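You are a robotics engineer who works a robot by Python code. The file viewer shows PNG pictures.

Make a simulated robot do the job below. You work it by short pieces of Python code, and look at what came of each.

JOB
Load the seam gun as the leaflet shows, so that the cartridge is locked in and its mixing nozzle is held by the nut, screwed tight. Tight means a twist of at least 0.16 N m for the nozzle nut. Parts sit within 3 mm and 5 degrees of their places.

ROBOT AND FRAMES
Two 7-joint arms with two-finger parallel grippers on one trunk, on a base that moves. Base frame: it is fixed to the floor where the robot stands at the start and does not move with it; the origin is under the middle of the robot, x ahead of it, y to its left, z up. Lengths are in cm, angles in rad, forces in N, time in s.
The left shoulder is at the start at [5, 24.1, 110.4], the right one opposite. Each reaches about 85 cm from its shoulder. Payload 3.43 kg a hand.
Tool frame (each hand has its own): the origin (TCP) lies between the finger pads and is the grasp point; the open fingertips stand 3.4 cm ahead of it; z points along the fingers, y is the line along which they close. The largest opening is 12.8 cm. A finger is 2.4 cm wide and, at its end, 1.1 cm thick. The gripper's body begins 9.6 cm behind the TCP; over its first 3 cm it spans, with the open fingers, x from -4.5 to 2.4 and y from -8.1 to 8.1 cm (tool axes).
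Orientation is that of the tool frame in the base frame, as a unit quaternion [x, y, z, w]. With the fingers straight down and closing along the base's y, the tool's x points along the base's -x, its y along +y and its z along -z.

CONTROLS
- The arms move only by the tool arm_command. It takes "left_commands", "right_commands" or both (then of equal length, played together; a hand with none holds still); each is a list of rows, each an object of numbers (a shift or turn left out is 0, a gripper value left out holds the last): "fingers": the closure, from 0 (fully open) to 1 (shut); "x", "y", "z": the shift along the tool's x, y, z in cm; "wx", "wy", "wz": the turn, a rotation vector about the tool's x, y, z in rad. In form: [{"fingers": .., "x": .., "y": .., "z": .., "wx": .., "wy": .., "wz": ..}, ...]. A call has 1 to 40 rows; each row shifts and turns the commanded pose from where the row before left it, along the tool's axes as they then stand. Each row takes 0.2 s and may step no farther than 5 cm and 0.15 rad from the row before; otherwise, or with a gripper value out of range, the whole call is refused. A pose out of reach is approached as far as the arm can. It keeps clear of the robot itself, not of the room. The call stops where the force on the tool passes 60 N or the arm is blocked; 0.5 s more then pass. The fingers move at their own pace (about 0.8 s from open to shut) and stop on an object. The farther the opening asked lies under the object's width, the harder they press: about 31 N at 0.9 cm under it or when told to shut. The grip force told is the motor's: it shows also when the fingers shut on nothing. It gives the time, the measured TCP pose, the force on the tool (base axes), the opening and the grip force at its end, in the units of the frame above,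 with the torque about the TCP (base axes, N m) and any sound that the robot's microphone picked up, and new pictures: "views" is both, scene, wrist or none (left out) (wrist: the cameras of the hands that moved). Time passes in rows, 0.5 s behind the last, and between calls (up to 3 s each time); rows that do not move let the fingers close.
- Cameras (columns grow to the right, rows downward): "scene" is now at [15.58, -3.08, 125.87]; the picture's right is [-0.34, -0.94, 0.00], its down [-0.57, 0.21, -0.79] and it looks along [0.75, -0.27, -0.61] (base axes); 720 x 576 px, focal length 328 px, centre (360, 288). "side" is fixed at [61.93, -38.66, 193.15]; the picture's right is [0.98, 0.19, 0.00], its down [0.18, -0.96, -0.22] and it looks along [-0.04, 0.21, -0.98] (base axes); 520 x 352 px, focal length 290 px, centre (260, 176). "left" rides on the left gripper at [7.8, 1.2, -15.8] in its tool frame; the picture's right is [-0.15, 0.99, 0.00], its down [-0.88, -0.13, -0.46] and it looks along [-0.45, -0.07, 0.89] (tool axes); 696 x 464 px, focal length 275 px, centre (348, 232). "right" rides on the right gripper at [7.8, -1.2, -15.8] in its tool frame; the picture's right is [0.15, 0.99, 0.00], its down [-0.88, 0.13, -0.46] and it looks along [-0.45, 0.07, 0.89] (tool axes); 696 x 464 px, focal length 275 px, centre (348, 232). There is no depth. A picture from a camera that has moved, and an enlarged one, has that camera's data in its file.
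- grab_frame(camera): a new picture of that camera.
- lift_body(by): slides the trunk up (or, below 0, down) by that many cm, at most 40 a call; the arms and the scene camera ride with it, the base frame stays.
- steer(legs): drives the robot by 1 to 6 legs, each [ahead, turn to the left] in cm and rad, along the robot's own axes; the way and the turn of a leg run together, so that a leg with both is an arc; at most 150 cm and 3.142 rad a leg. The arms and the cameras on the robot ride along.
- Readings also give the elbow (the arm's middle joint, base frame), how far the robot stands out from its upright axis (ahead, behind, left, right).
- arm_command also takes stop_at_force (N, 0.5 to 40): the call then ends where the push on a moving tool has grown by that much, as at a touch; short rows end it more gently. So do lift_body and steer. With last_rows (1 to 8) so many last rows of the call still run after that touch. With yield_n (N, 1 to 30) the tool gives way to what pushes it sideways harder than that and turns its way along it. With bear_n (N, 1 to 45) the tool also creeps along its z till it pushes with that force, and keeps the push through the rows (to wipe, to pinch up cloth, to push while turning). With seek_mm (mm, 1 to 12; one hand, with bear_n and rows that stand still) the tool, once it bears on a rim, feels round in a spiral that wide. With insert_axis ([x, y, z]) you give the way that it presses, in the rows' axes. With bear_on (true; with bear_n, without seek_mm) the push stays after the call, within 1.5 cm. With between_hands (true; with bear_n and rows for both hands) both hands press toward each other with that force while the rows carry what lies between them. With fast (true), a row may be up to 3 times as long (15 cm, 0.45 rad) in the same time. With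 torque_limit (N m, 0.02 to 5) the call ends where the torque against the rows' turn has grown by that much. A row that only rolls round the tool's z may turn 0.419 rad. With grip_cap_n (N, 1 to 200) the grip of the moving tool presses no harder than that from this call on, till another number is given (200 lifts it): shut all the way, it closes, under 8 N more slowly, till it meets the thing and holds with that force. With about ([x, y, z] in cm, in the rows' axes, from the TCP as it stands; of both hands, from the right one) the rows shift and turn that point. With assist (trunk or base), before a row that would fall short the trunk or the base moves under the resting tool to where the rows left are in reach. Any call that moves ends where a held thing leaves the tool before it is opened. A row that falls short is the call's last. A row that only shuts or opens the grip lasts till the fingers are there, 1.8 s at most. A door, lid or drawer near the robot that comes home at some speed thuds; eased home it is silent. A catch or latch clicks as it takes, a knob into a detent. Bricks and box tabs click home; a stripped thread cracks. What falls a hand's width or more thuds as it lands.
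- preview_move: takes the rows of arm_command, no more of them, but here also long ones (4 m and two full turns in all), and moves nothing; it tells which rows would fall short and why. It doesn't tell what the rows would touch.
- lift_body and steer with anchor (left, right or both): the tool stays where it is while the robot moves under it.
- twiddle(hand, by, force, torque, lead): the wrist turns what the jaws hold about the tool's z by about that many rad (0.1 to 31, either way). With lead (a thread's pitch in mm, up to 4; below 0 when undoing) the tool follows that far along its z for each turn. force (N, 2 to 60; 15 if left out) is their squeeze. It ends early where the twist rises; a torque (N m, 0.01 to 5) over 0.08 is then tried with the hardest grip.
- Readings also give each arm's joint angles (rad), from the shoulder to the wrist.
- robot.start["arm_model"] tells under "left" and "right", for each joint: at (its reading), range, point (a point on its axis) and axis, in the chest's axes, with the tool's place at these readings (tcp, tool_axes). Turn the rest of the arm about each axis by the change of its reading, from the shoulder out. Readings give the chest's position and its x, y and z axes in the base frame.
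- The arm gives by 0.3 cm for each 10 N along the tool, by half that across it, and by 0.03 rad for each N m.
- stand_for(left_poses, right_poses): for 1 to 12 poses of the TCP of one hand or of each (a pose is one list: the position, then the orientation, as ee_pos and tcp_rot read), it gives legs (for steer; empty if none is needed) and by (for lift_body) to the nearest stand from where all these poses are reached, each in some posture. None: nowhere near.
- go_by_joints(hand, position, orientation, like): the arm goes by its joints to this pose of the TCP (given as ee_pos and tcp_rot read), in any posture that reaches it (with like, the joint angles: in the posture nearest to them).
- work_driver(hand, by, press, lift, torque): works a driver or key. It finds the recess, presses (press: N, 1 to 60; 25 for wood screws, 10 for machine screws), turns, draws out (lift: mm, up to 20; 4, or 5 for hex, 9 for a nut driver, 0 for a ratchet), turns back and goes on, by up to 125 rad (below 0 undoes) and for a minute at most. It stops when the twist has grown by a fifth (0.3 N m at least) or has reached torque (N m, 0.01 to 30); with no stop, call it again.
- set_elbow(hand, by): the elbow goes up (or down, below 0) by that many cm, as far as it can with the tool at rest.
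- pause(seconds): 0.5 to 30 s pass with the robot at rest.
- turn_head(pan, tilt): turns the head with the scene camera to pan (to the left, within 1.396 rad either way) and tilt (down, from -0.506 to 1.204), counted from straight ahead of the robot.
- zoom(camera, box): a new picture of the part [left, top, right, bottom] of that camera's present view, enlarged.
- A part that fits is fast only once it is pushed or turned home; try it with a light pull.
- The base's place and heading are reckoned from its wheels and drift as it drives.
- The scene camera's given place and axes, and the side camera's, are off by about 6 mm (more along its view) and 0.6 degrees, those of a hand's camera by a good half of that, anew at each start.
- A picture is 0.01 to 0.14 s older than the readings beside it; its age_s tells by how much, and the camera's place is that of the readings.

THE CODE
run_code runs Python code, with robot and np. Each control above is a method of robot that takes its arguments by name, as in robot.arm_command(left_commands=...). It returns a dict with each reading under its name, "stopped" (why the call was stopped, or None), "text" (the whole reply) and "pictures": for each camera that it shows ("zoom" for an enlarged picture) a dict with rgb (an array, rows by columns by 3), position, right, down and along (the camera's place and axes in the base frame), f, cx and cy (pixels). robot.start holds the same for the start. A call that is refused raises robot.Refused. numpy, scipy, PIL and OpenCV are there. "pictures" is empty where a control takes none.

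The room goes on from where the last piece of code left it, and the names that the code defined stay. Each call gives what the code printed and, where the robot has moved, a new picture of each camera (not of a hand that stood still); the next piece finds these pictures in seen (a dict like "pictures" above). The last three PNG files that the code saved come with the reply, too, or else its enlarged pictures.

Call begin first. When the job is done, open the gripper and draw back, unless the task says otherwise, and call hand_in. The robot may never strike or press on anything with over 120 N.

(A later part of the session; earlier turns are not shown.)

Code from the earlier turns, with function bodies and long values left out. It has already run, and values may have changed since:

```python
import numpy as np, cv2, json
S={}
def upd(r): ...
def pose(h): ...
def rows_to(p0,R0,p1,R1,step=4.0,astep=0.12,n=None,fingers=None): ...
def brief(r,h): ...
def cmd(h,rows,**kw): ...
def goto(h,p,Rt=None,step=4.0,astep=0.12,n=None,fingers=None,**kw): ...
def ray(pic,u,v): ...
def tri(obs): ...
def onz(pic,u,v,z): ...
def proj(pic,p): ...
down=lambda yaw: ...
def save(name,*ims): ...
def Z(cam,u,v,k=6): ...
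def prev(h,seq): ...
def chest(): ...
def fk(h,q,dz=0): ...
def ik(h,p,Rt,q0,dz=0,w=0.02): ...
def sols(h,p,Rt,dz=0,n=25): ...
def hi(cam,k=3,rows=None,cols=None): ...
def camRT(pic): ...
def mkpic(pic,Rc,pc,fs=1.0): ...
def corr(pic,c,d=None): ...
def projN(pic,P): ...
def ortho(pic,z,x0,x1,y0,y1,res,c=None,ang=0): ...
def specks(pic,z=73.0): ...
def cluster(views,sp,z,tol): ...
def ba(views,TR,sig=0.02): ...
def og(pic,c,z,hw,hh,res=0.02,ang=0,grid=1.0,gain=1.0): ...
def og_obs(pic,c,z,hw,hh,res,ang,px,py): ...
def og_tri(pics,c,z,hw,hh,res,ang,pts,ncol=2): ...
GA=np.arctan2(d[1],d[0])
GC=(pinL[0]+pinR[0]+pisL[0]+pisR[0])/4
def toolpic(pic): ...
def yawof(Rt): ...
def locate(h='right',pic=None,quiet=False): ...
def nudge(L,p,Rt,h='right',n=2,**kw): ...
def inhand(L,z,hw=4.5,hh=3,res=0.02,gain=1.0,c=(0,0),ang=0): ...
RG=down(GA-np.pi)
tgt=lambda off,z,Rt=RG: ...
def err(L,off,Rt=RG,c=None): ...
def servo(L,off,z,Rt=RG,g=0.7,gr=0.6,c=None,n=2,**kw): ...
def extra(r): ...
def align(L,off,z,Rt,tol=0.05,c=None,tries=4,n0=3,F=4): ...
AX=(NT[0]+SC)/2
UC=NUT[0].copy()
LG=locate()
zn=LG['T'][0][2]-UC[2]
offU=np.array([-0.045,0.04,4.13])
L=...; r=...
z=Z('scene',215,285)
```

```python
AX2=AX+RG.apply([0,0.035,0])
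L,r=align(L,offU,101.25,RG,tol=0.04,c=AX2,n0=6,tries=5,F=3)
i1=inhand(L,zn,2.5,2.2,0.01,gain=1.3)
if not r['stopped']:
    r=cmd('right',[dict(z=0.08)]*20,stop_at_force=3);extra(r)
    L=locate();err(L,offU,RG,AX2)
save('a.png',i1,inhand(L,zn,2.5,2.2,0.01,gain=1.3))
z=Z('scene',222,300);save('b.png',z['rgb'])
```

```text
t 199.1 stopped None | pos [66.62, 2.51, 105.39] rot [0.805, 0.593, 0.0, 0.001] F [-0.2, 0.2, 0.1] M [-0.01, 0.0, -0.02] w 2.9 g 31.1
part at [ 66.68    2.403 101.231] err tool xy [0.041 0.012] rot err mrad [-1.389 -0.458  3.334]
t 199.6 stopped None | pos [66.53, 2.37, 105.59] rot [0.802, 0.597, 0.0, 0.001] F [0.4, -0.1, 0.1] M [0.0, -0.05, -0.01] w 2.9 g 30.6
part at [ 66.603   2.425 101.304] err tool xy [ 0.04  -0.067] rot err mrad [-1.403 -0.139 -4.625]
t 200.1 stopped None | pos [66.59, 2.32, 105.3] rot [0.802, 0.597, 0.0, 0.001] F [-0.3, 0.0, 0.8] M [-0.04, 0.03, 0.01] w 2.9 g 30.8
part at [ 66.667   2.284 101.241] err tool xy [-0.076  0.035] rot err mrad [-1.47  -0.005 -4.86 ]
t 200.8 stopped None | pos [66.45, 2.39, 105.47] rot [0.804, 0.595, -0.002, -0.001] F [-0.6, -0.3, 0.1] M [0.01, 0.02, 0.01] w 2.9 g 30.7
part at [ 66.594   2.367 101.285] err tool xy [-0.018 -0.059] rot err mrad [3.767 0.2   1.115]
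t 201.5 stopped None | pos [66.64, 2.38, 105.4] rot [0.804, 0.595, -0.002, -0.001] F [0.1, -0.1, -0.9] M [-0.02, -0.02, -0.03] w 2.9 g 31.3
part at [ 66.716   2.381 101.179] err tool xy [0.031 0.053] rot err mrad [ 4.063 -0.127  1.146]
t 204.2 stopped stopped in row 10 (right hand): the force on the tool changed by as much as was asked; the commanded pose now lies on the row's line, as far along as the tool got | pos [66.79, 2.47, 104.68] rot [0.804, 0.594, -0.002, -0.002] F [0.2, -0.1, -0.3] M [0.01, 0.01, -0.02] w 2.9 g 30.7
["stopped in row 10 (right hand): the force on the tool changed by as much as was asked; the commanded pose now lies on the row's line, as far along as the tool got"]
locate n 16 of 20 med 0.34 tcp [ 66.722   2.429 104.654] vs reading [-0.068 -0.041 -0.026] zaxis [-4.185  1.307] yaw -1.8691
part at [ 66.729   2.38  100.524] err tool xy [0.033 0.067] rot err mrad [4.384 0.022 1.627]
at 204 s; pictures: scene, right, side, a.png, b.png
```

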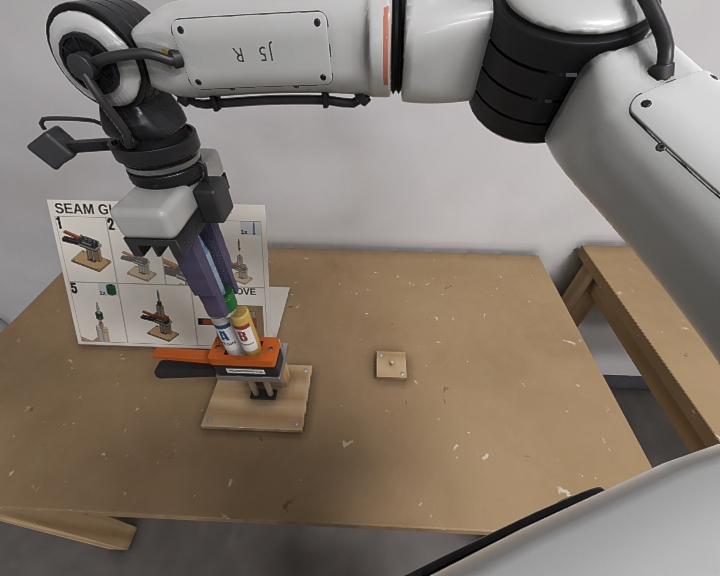

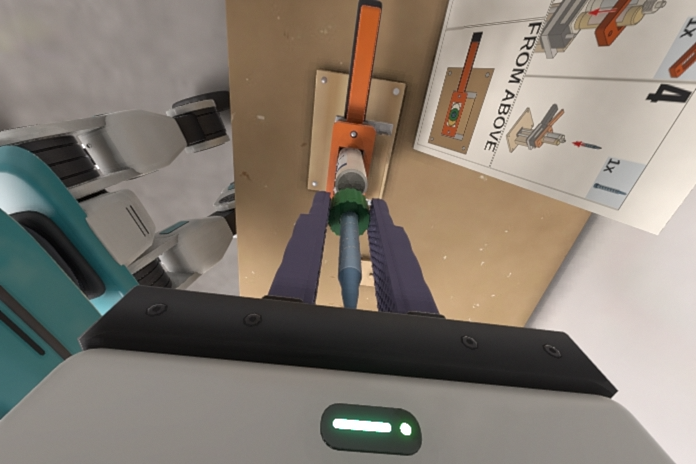

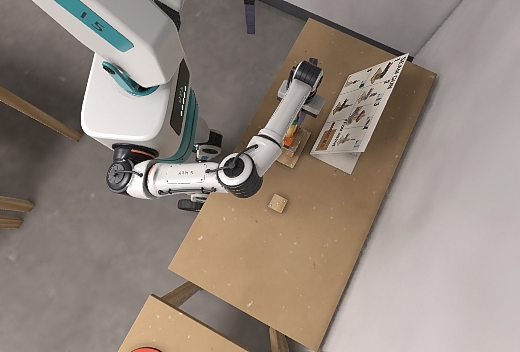

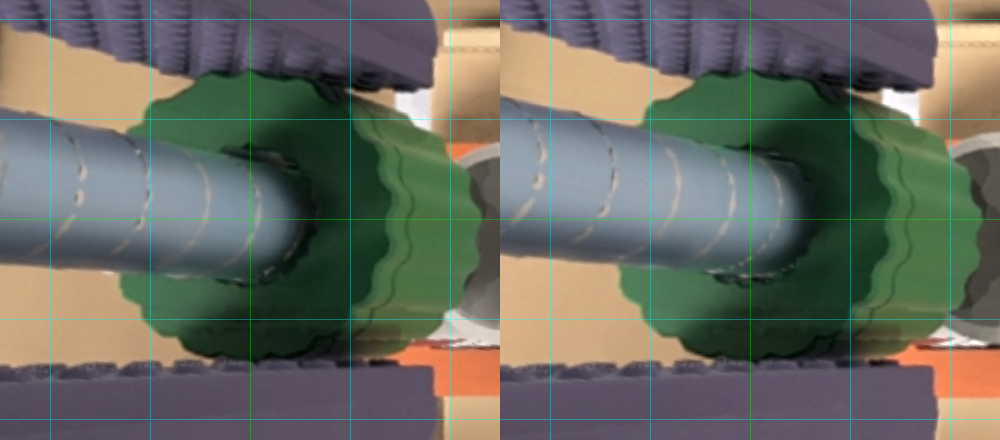

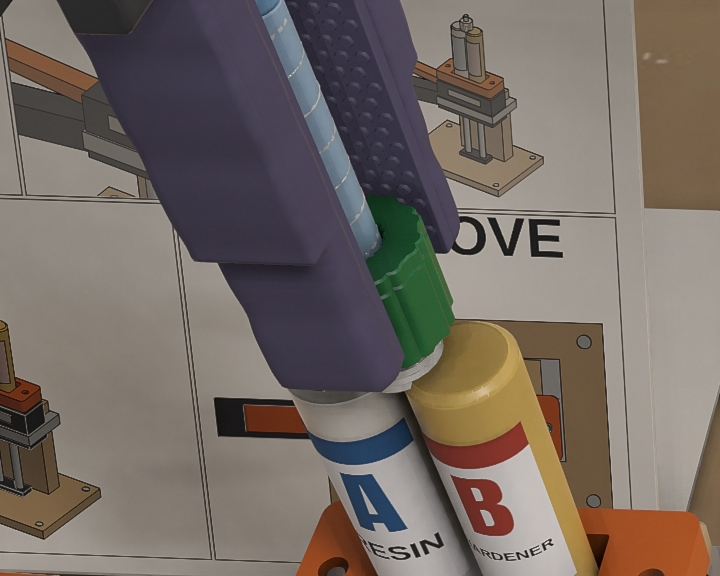

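```python
def st():
    L=locate(quiet=True);p,Rt=L['T'];print('   tcp',p,'yaw',round(yawof(Rt),3),'tilt',Rt.apply([0,0,1])[:2]*1000,'j7',S['right_joint angles'][6]);return L
r=cmd('right',[dict()]*4,bear_n=4);L=st()
for k in range(2):
    r=cmd('right',[dict(wz=0.15)]*8,bear_n=4,torque_limit=0.12);extra(r);L=st()
    if r['stopped']: break
save('a.png',inhand(L,zn,2.5,2.2,0.01,gain=1.3))
z=Z('scene',222,300);save('b.png',z['rgb'])
```

```text
t 205.1 stopped None | pos [66.76, 2.48, 104.68] rot [0.804, 0.595, -0.001, -0.001] F [0.2, -1.2, 3.8] M [0.01, -0.02, 0.01] w 2.9 g 30.7
   tcp [ 66.687   2.444 104.648] yaw -1.869 tilt [-2.381  0.935] j7 -0.021
t 207.1 stopped None | pos [66.68, 2.41, 104.67] rot [0.999, 0.038, 0.001, 0.0] F [-0.6, -0.9, 3.8] M [-0.07, 0.06, 0.08] w 2.9 g 30.5
[]
   tcp [ 66.666   2.511 104.588] yaw -3.065 tilt [ 1.665 -0.779] j7 1.148
t 209.2 stopped None | pos [66.69, 2.45, 104.64] rot [0.844, -0.536, 0.0, 0.002] F [0.0, -1.8, 2.1] M [-0.1, 0.02, 0.05] w 2.9 g 30.9
[]
   tcp [ 66.714   2.542 104.574] yaw 2.013 tilt [-2.886 -6.276] j7 2.297
at 209 s; pictures: scene, right, side, a.png, b.png
```

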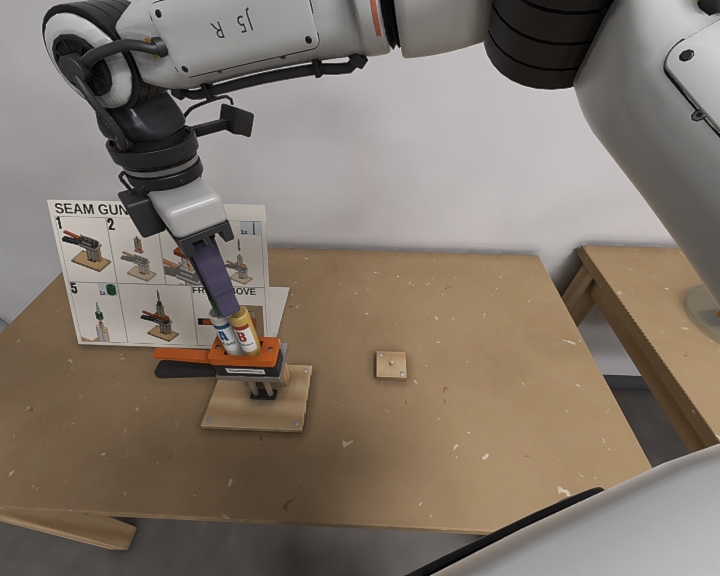

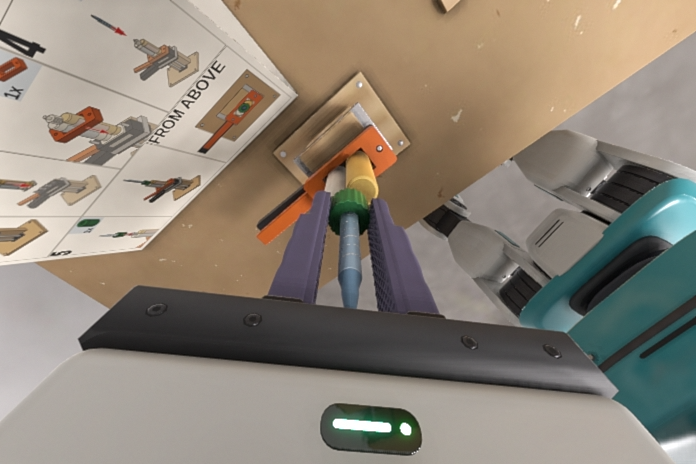

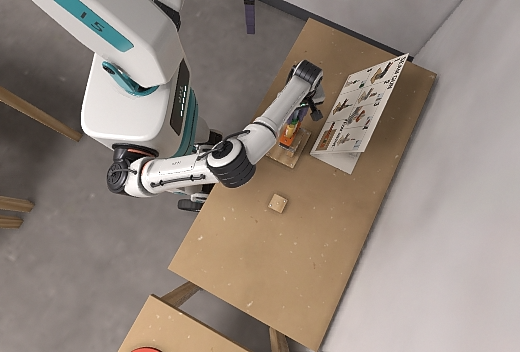

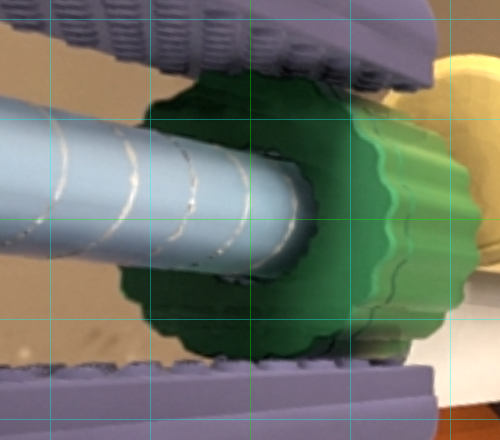

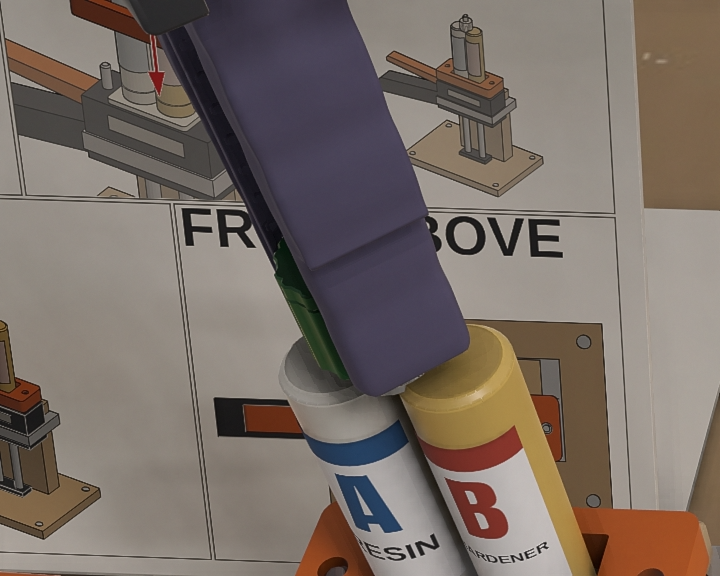

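```python
r=upd(robot.twiddle(hand='right',by=6.0,force=15,lead=2.0));brief(r,'right');extra(r)
L=st()
save('a.png',inhand(L,zn,2.5,2.2,0.01,gain=1.3))
z=Z('scene',222,300);save('b.png',z['rgb'])
```

```text
t 235.0 stopped None | pos [66.63, 2.38, 104.39] rot [0.913, -0.409, -0.003, 0.004] F [-0.4, 0.1, -0.1] M [0.0, -0.01, 0.01] w 4.53 g 0.0
['fingers rolled: 6.004', 'strokes: 3']
   tcp [ 66.722   2.495 104.335] yaw 2.299 tilt [-8.15  -6.961] j7 2.091
at 235 s; pictures: scene, right, side, a.png, b.png
```

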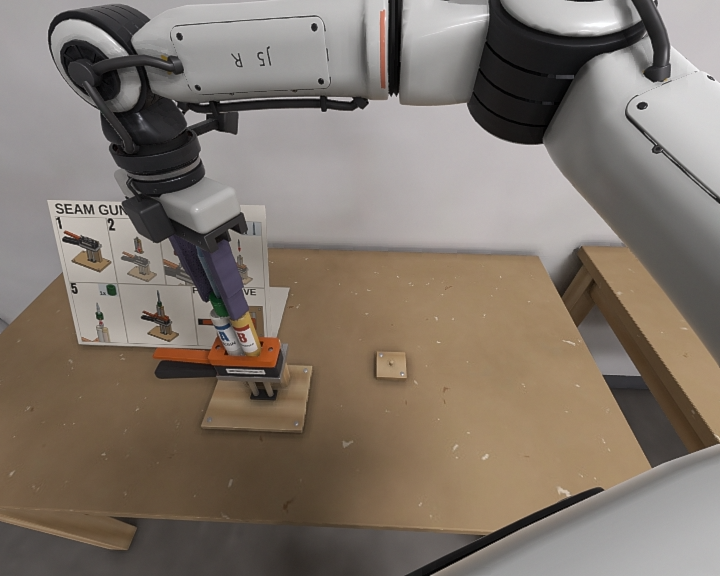

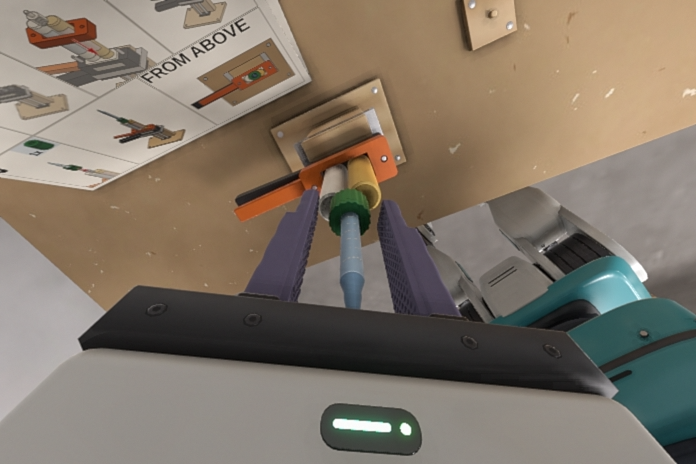

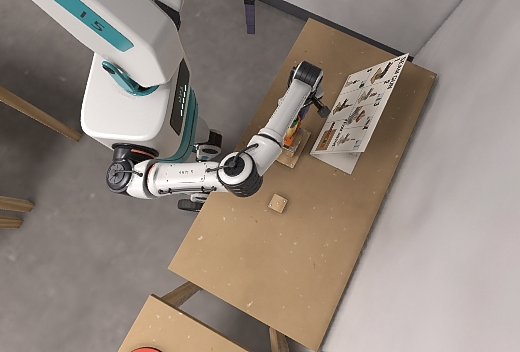

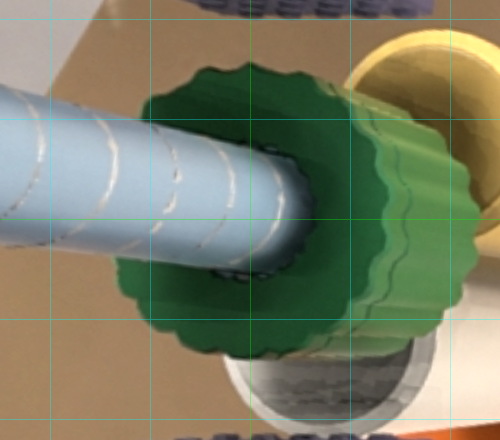

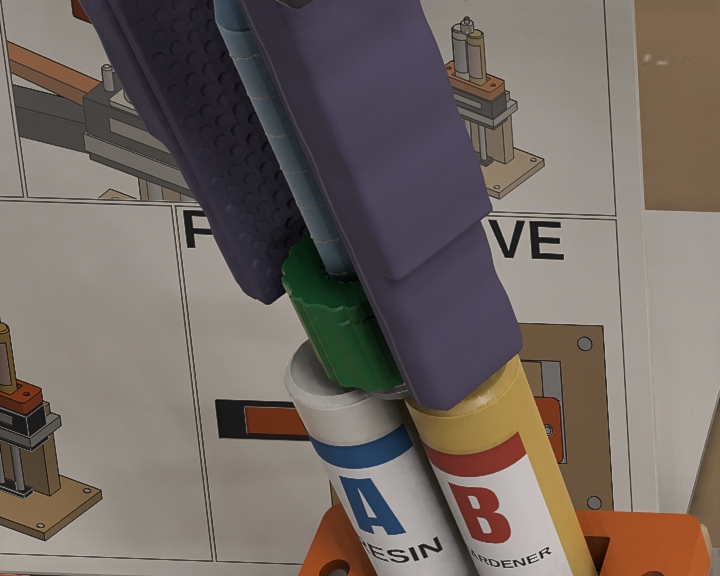

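```python
AX3=np.array([66.635,2.41,0]);offT=np.array([0.0,0.03,2.3])
def regrip(z,yaw1=0.15):
    # open a little, roll back, centre on the nut, close
    if S['right_width']<4.0: cmd('right',[dict(fingers=0.64)])
    y=yawof(pose('right')[1]);back=(yaw1-y)%(2*np.pi);n=int(np.ceil(back/0.3))
    r=cmd('right',[dict(wz=-back/n)]*n,stop_at_force=6)
    assert not r['stopped']
    L=locate(quiet=True);Rt=down(yaw1);err(L,offT,Rt,AX3)
    L,r=align(L,offT,z-2.3,Rt,tol=0.05,c=AX3,n0=1,tries=4)
    return L
L=regrip(104.3);print(S['right_joint angles'])
i0=inhand(L,zn,2.5,2.2,0.01,gain=1.3);z=Z('scene',222,300);save('b.png',z['rgb']);save('a.png',i0)
```

```text
t 238.3 stopped None | pos [66.58, 2.39, 104.3] rot [-0.076, 0.997, -0.003, -0.002] F [-0.1, -0.4, -0.5] M [0.01, 0.02, -0.01] w 4.53 g 0.1
part at [ 66.707   2.48  101.99 ] err tool xy [-0.082  0.058] rot err mrad [ 5.323  5.485 -0.759]
t 238.8 stopped None | pos [66.58, 2.17, 104.4] rot [-0.076, 0.997, 0.0, -0.001] F [-0.1, -0.6, -0.3] M [0.0, -0.02, -0.04] w 4.53 g 0.1
part at [ 66.647   2.387 101.997] err tool xy [-0.009 -0.025] rot err mrad [ 0.029  1.992 -0.907]
[1.733, 0.044, -1.511, 1.244, -1.438, 1.686, -1.986]
at 239 s; pictures: scene, right, side, b.png, a.png
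```

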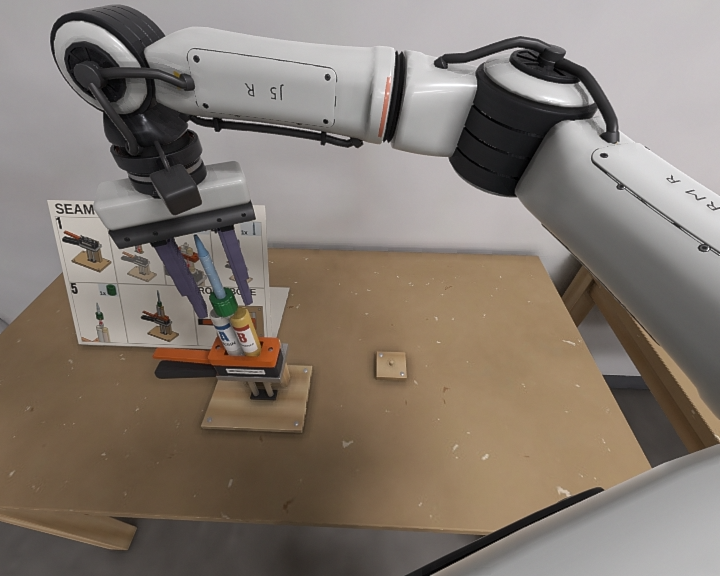

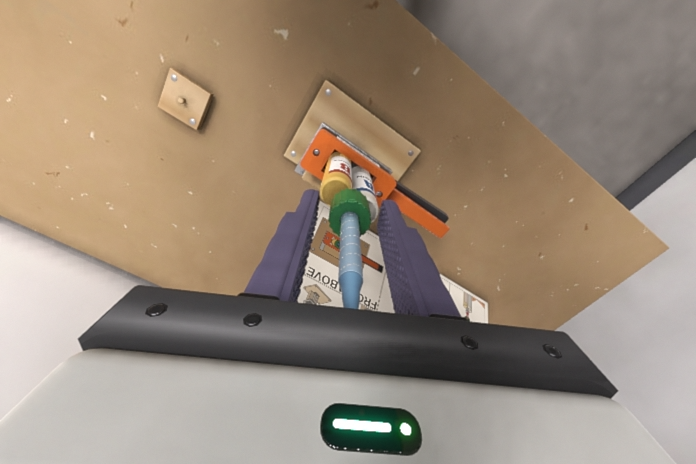

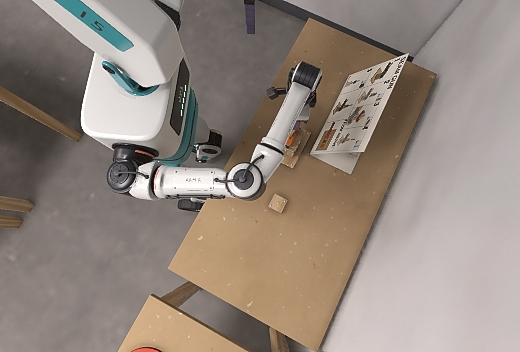

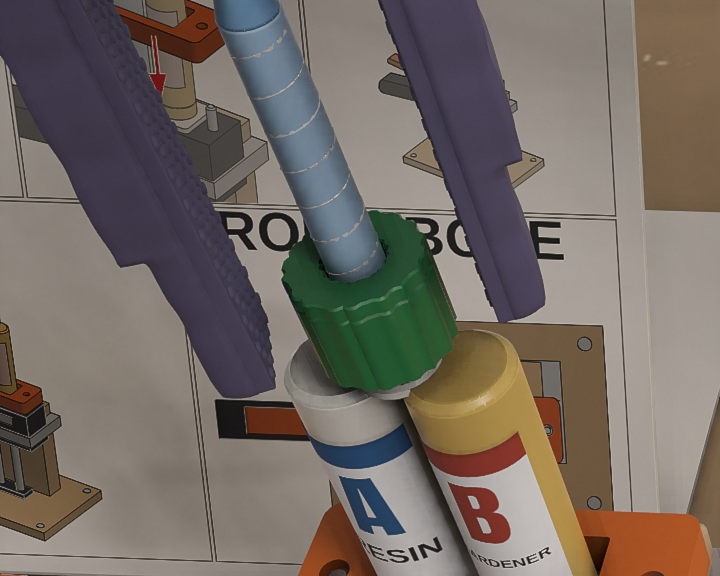

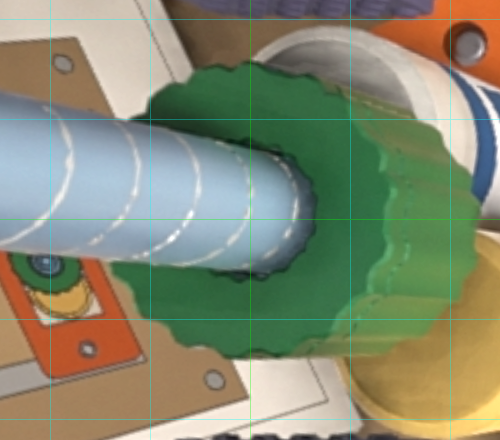

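```python
def stroke(total=4.0,lim=0.1,chunks=2):
    r=cmd('right',[dict(fingers=1.0)]);extra(r)
    for k in range(chunks):
        n=int(round(total/chunks/0.125))
        r=cmd('right',[dict(wz=0.125,z=0.125*0.2/(2*np.pi))]*n,bear_n=3,torque_limit=lim);extra(r);L=st()
        if r['stopped'] or 'heard' in r: break
    return L,r
L,r=stroke()
save('a.png',inhand(L,zn,2.5,2.2,0.01,gain=1.3))
```

```text
t 239.9 stopped None | pos [66.58, 2.21, 104.39] rot [-0.076, 0.997, 0.0, -0.001] F [0.6, -0.2, 0.6] M [0.0, 0.04, 0.01] w 2.9 g 30.3
[]
t 243.6 stopped None | pos [66.63, 2.35, 104.21] rot [0.8, 0.599, 0.001, -0.001] F [0.8, 0.0, 3.0] M [0.01, 0.01, 0.06] w 2.9 g 30.5
[]
   tcp [ 66.587   2.425 104.229] yaw -1.856 tilt [0.548 2.213] j7 0.016
t 247.2 stopped None | pos [66.49, 2.38, 104.16] rot [0.937, -0.349, 0.001, 0.001] F [0.1, 0.0, 2.6] M [0.03, -0.02, 0.04] w 2.9 g 30.8
[]
   tcp [ 66.656   2.458 104.157] yaw 2.43 tilt [ 1.32  -1.181] j7 1.995
at 247 s; pictures: scene, right, side, a.png
```

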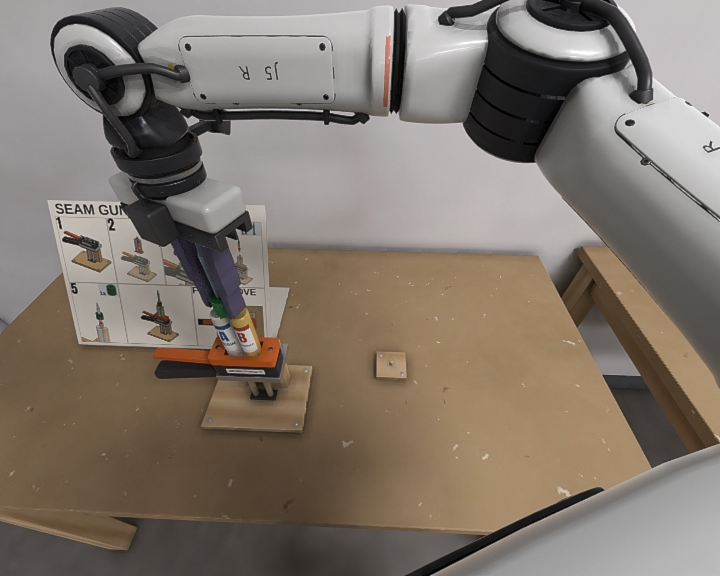

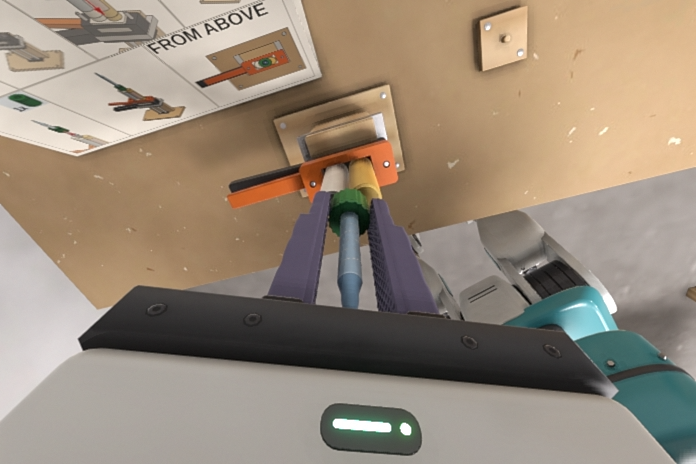

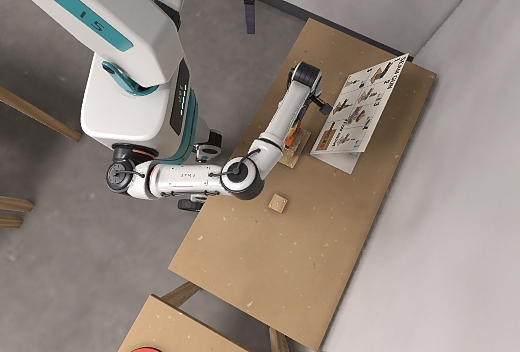

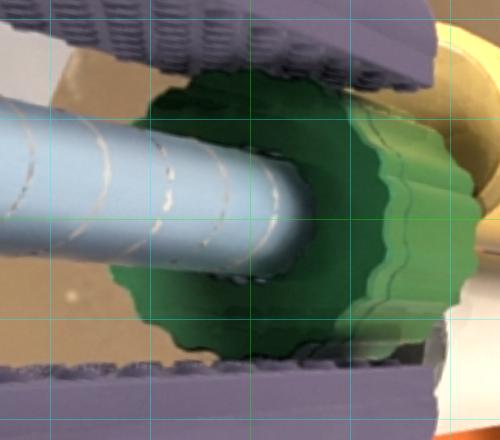

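```python
for k in range(2):
    L=regrip(104.15)
    L,r=stroke()
    if r['stopped'] or 'heard' in r: break
save('a.png',inhand(L,zn,2.5,2.2,0.01,gain=1.3));z=Z('scene',222,300);save('b.png',z['rgb'])
```

```text
t 248.0 stopped None | pos [66.52, 2.38, 104.04] rot [0.938, -0.346, 0.001, 0.0] F [0.1, -0.1, 0.0] M [-0.02, -0.01, 0.02] w 4.61 g 0.0
t 251.4 stopped None | pos [66.68, 2.35, 104.04] rot [-0.076, 0.997, 0.0, -0.001] F [0.7, -0.2, 0.2] M [-0.01, 0.0, -0.02] w 4.61 g 0.1
part at [ 66.771   2.448 101.697] err tool xy [-0.14   0.017] rot err mrad [-1.881  4.573  1.526]
t 252.1 stopped None | pos [66.54, 2.41, 104.19] rot [-0.074, 0.997, 0.0, -0.001] F [0.5, 0.0, -0.2] M [-0.04, 0.02, 0.02] w 4.61 g 0.0
part at [ 66.622   2.493 101.84 ] err tool xy [0.001 0.084] rot err mrad [-1.855  5.003  1.955]
t 252.6 stopped None | pos [66.49, 2.43, 104.17] rot [-0.074, 0.997, 0.0, 0.001] F [0.0, -1.1, 0.0] M [0.01, 0.02, 0.03] w 4.61 g 0.0
part at [ 66.564   2.419 101.839] err tool xy [0.069 0.02 ] rot err mrad [ 1.339 -3.015  1.873]
t 253.1 stopped None | pos [66.53, 2.28, 104.3] rot [-0.074, 0.997, 0.0, 0.001] F [-0.1, 0.4, -0.4] M [0.0, -0.02, -0.04] w 4.61 g 0.0
part at [ 66.697   2.35  101.936] err tool xy [-0.052 -0.068] rot err mrad [ 1.539 -3.289  2.383]
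t 253.6 stopped None | pos [66.44, 2.45, 104.1] rot [-0.074, 0.997, 0.0, -0.002] F [0.9, 0.1, -0.1] M [0.02, 0.01, -0.01] w 4.61 g 0.0
part at [ 66.537   2.406 101.846] err tool xy [0.097 0.01 ] rot err mrad [-1.103  3.144  2.162]
t 254.8 stopped None | pos [66.43, 2.46, 104.1] rot [-0.074, 0.997, 0.0, -0.002] F [-0.1, -0.2, 0.3] M [0.04, 0.0, 0.02] w 2.91 g 30.6
[]
t 258.5 stopped None | pos [66.34, 2.31, 104.19] rot [0.8, 0.601, 0.001, -0.001] F [1.7, 1.8, 3.4] M [0.1, -0.19, 0.03] w 2.91 g 31.0
heard pop
['heard: pop']
   tcp [ 66.567   2.397 104.108] yaw -1.852 tilt [2.283 3.784] j7 0.017
at 258 s; pictures: scene, right, side, a.png, b.png
```

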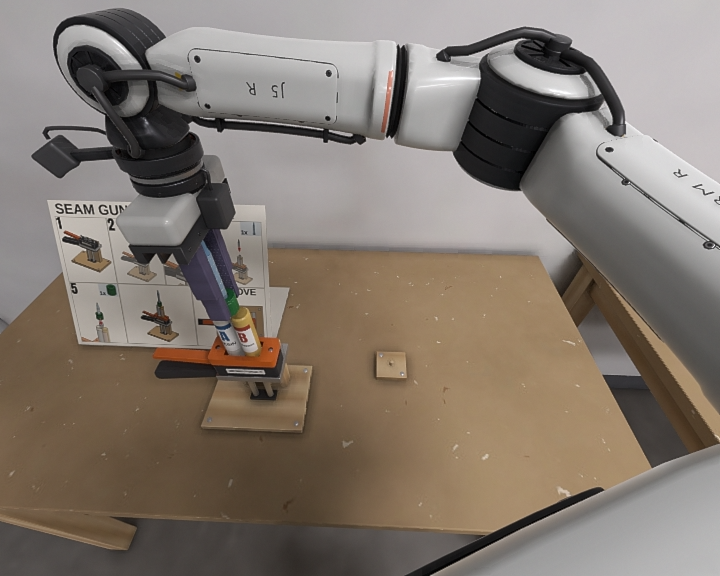

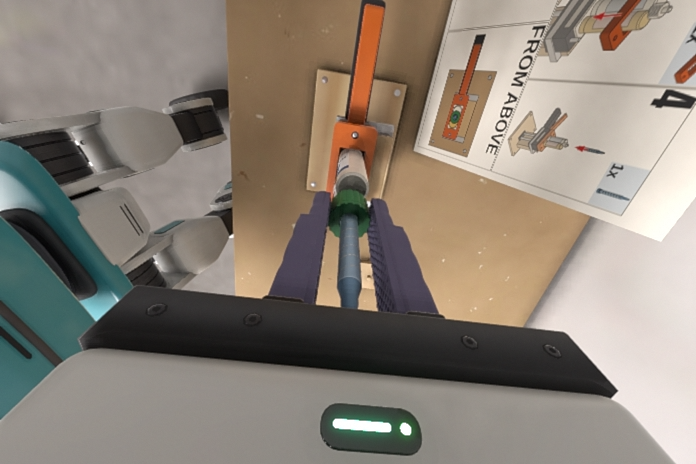

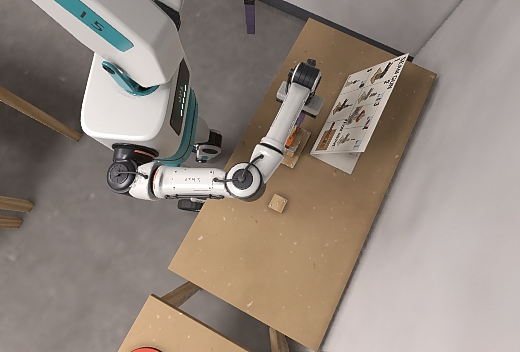

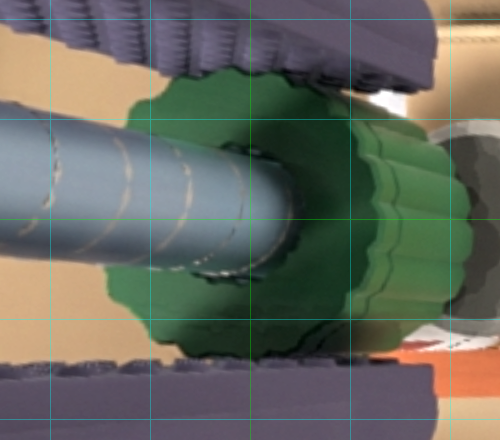

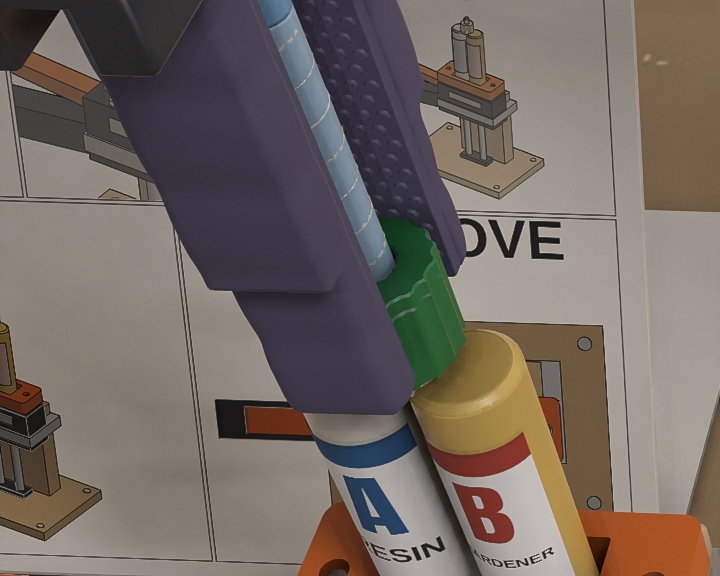

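```python
print(r['text'])
r=cmd('right',[dict(fingers=0.5)]);extra(r)
L=st()
z1=Z('scene',240,345);z2=Z('scene',215,285,5)
save('a.png',z1['rgb'],z2['rgb'])
save('b.png',og(L,GC,91.0,6,3,0.015,ang=GA),inhand(L,zn,2.5,2.2,0.01,gain=1.3))
```

```text
time: 258.5
left_ee_pos: [47.99, 27.22, 121.07]
left_tcp_rot: [-0.048, 0.999, 0.0, 0.0]
left_wrist_force: [-1.0, -0.3, 0.2]
left_moment: [-0.01, 0.01, 0.01]
left_width: 12.81
left_grasp_force: 0.1
left_joint angles: [2.45, 1.115, -1.716, 1.951, -0.937, 2.009, -2.187]
left_elbow: [29.42, 46.41, 130.94]
right_ee_pos: [66.34, 2.31, 104.19]
right_tcp_rot: [0.8, 0.601, 0.001, -0.001]
right_wrist_force: [1.7, 1.8, 3.4]
right_moment: [0.1, -0.19, 0.03]
right_width: 2.91
right_grasp_force: 31.0
right_joint angles: [1.754, 0.049, -1.548, 1.253, -1.407, 1.655, 0.017]
right_elbow: [56.94, -26.33, 124.79]
right joints allow a turn about the tool's z of: [2.967, -2.967]
trunk travel left (down, up): [-36.1, 4.0]
robot x, y, heading: [18.88, -6.11, 0.098]
stands out: [54.8, 28.0, 57.6, 29.8]
chest position: [19.27, -5.92, 119.03]
chest axes: [[0.9955, 0.0943, 0.0], [-0.0943, 0.9955, 0.0001], [0.0, -0.0001, 1.0]]
head pan, tilt: [-0.349, 0.798]
heard: pop
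t 259.2 stopped None | pos [66.38, 2.38, 103.91] rot [0.799, 0.601, -0.003, 0.002] F [-0.3, 0.2, -0.7] M [0.02, 0.02, 0.0] w 6.35 g 0.0
[]
   tcp [ 66.444   2.427 103.956] yaw -1.853 tilt [-0.468 -5.131] j7 0.021
at 259 s; pictures: scene, right, side, a.png, b.png
```

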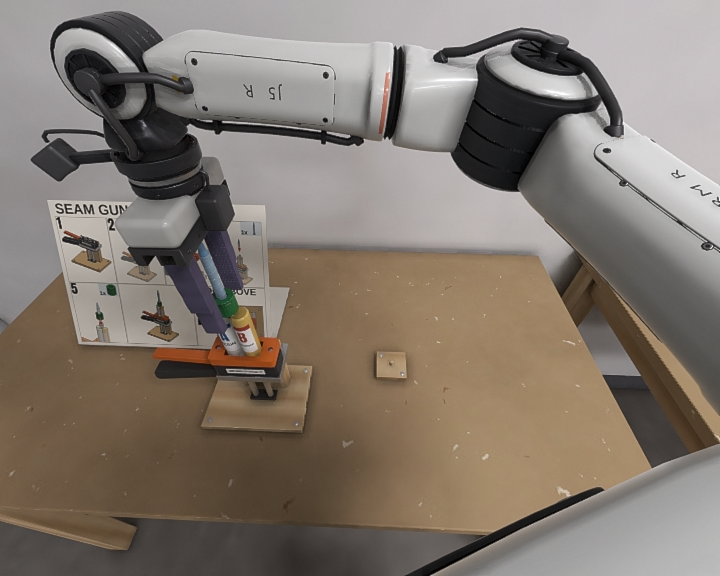

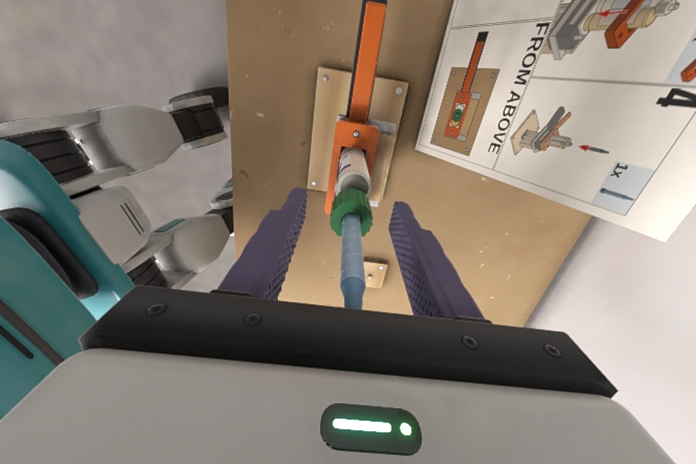

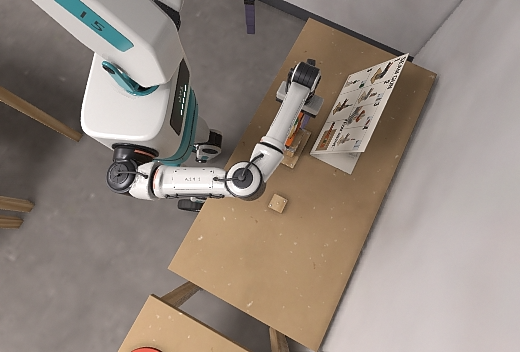

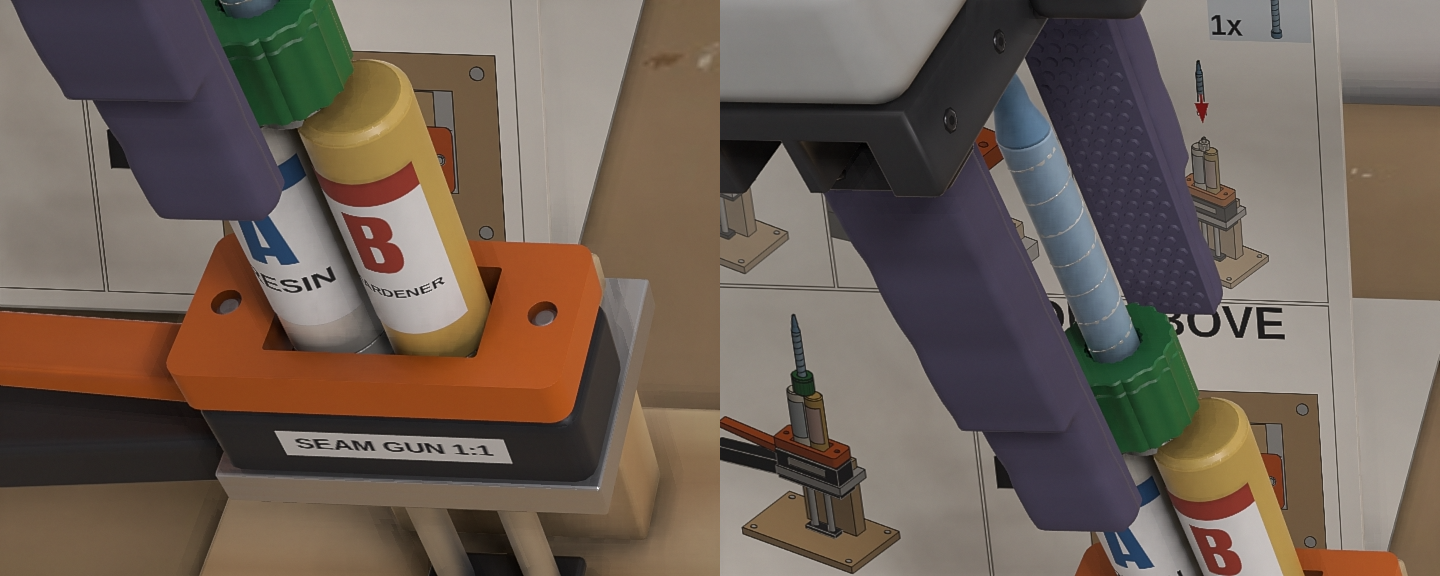

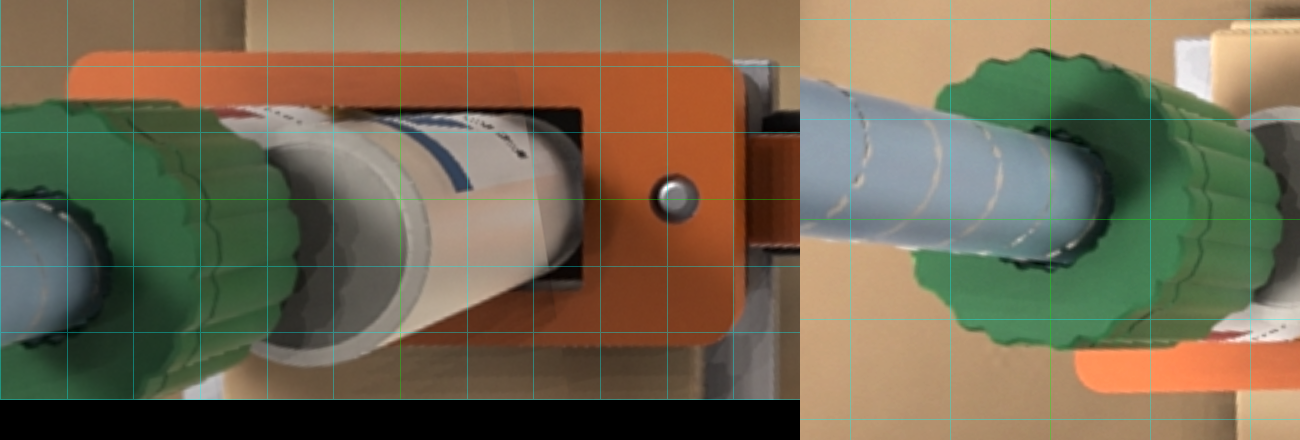

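```python
def nutpos(L,px,py,z=None):
    # px,py in the inhand(L,zn,2.5,2.2,0.01) picture -> base frame
    q=np.array([(px-250)*0.01,(219-py)*0.01,zn]);o=MP;d=q-o
    p,Rt=L['T'];o=p+Rt.apply(o);d=Rt.apply(d)
    return o+d*(z-o[2])/d[2]
print(nutpos(L,243,199,102.65),nutpos(L,243,199,102.6))
cmd('right',[dict(fingers=0.66)])
L,r=align(L,offT,104.1-2.3,RG,tol=0.035,c=AX3,n0=1,tries=8)
i0=inhand(L,zn,2.5,2.2,0.01,gain=1.3)
save('a.png',i0)
```

```text
[ 66.624   2.363 102.65 ] [ 66.621   2.339 102.6  ]
t 260.0 stopped None | pos [66.38, 2.38, 103.91] rot [0.799, 0.601, -0.003, 0.002] F [-0.3, -0.6, 0.0] M [0.02, 0.0, -0.01] w 4.34 g 0.1
t 260.6 stopped None | pos [66.47, 2.36, 104.2] rot [0.799, 0.601, 0.001, 0.0] F [0.6, -0.3, -0.5] M [0.01, 0.01, -0.01] w 4.34 g 0.1
part at [ 66.588   2.485 101.857] err tool xy [ 0.058 -0.067] rot err mrad [ -0.182   2.717 -14.822]
t 261.0 stopped None | pos [66.51, 2.47, 104.14] rot [0.802, 0.598, 0.001, -0.001] F [0.2, -0.7, -0.3] M [-0.02, -0.01, -0.02] w 4.34 g 0.2
part at [ 66.677   2.446 101.783] err tool xy [0.047 0.029] rot err mrad [-0.811  4.13  -6.401]
t 261.6 stopped None | pos [66.54, 2.2, 104.09] rot [0.805, 0.594, -0.001, 0.002] F [-0.5, 0.0, -0.3] M [-0.01, 0.01, -0.03] w 4.34 g 0.1
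part at [ 66.644   2.303 101.769] err tool xy [-0.1   0.04] rot err mrad [-0.696 -4.397  3.379]
t 262.1 stopped None | pos [66.39, 2.36, 104.14] rot [0.804, 0.595, -0.002, 0.001] F [0.6, 0.1, -0.7] M [0.0, 0.02, 0.01] w 4.34 g 0.0
part at [ 66.571   2.408 101.774] err tool xy [-0.021 -0.061] rot err mrad [-1.16  -4.819  2.853]
t 262.6 stopped None | pos [66.42, 2.41, 104.15] rot [0.802, 0.598, 0.002, 0.0] F [0.2, -0.6, 0.5] M [0.01, 0.01, 0.01] w 4.34 g 0.1
part at [ 66.602   2.493 101.779] err tool xy [ 0.07  -0.056] rot err mrad [-1.427  3.83  -6.198]
t 263.3 stopped None | pos [66.47, 2.33, 104.18] rot [0.802, 0.598, 0.001, -0.001] F [1.0, 0.6, 0.5] M [0.05, 0.0, -0.01] w 4.34 g 0.1
part at [ 66.583   2.411 101.883] err tool xy [-0.014 -0.05 ] rot err mrad [-0.751  4.047 -5.537]
t 264.0 stopped None | pos [66.64, 2.53, 104.07] rot [0.804, 0.595, -0.003, -0.001] F [0.2, 0.6, -0.5] M [-0.02, 0.01, -0.01] w 4.34 g 0.3
part at [ 66.679   2.503 101.797] err tool xy [0.101 0.015] rot err mrad [ 4.851 -4.937  0.94 ]
t 264.5 stopped None | pos [66.56, 2.4, 104.15] rot [0.804, 0.595, -0.002, 0.0] F [-0.3, -0.9, -0.5] M [0.01, -0.03, 0.03] w 4.34 g 0.1
part at [ 66.657   2.334 101.819] err tool xy [-0.066  0.043] rot err mrad [ 3.952 -4.458  0.388]
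at 265 s; pictures: scene, right, side, a.png
```

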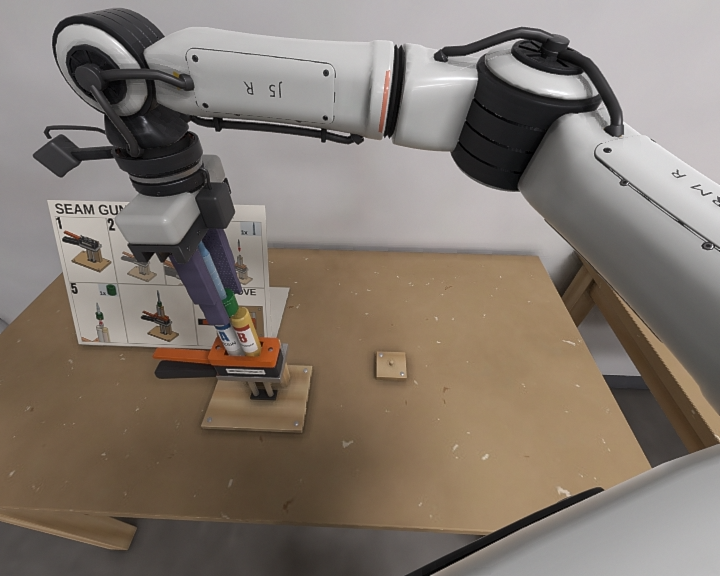

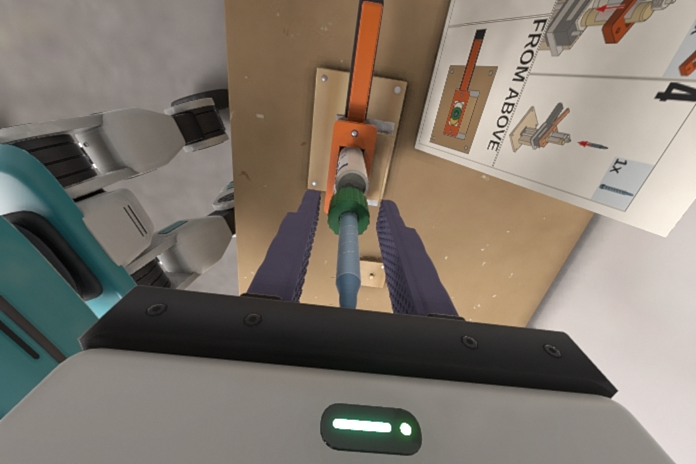

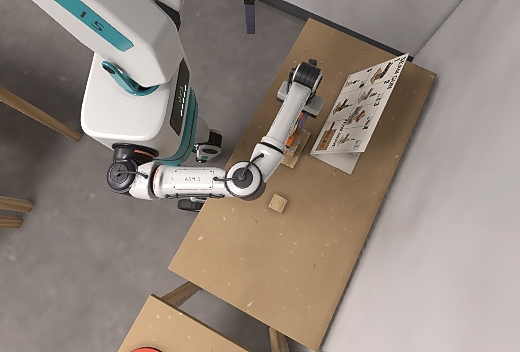

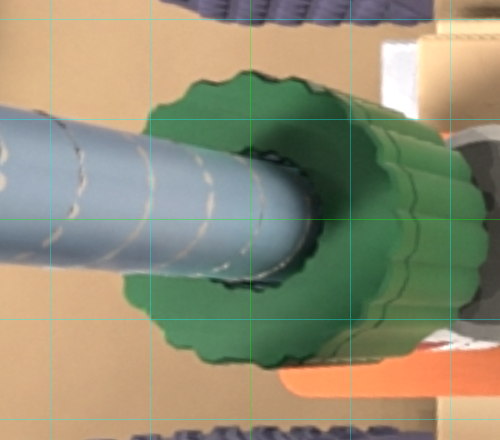

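```python
r=cmd('right',[dict(fingers=1.0)],grip_cap_n=15);extra(r)
r=upd(robot.pause(seconds=1.0));brief(r,'right')
L=st();za=Z('scene',240,335)
r=cmd('right',[dict(z=-0.025)]*16,stop_at_force=4);extra(r)
r=upd(robot.pause(seconds=1.0));brief(r,'right')
L=st();zb=Z('scene',240,335)
save('a.png',za['rgb'],zb['rgb'])
```

```text
t 265.9 stopped None | pos [66.53, 2.37, 104.15] rot [0.804, 0.595, 0.0, -0.004] F [-0.2, 0.3, 0.1] M [0.0, -0.02, 0.01] w 2.92 g 14.8
[]
t 266.9 stopped None | pos [66.53, 2.37, 104.15] rot [0.804, 0.595, 0.0, -0.004] F [-0.4, 0.9, 0.7] M [-0.02, 0.02, -0.04] w 2.92 g 14.8
   tcp [ 66.611   2.321 104.125] yaw -1.868 tilt [-2.856  6.045] j7 0.03
t 270.3 stopped None | pos [66.54, 2.19, 104.36] rot [0.804, 0.595, 0.0, -0.004] F [-0.5, -0.1, -1.6] M [-0.03, 0.06, 0.0] w 2.92 g 14.5
[]
t 271.3 stopped None | pos [66.55, 2.19, 104.36] rot [0.804, 0.595, 0.0, -0.004] F [-1.0, -0.1, -2.1] M [-0.03, 0.04, 0.02] w 2.92 g 14.5
   tcp [ 66.661   2.279 104.349] yaw -1.868 tilt [-4.163  5.234] j7 0.026
at 271 s; pictures: scene, right, side, a.png
```

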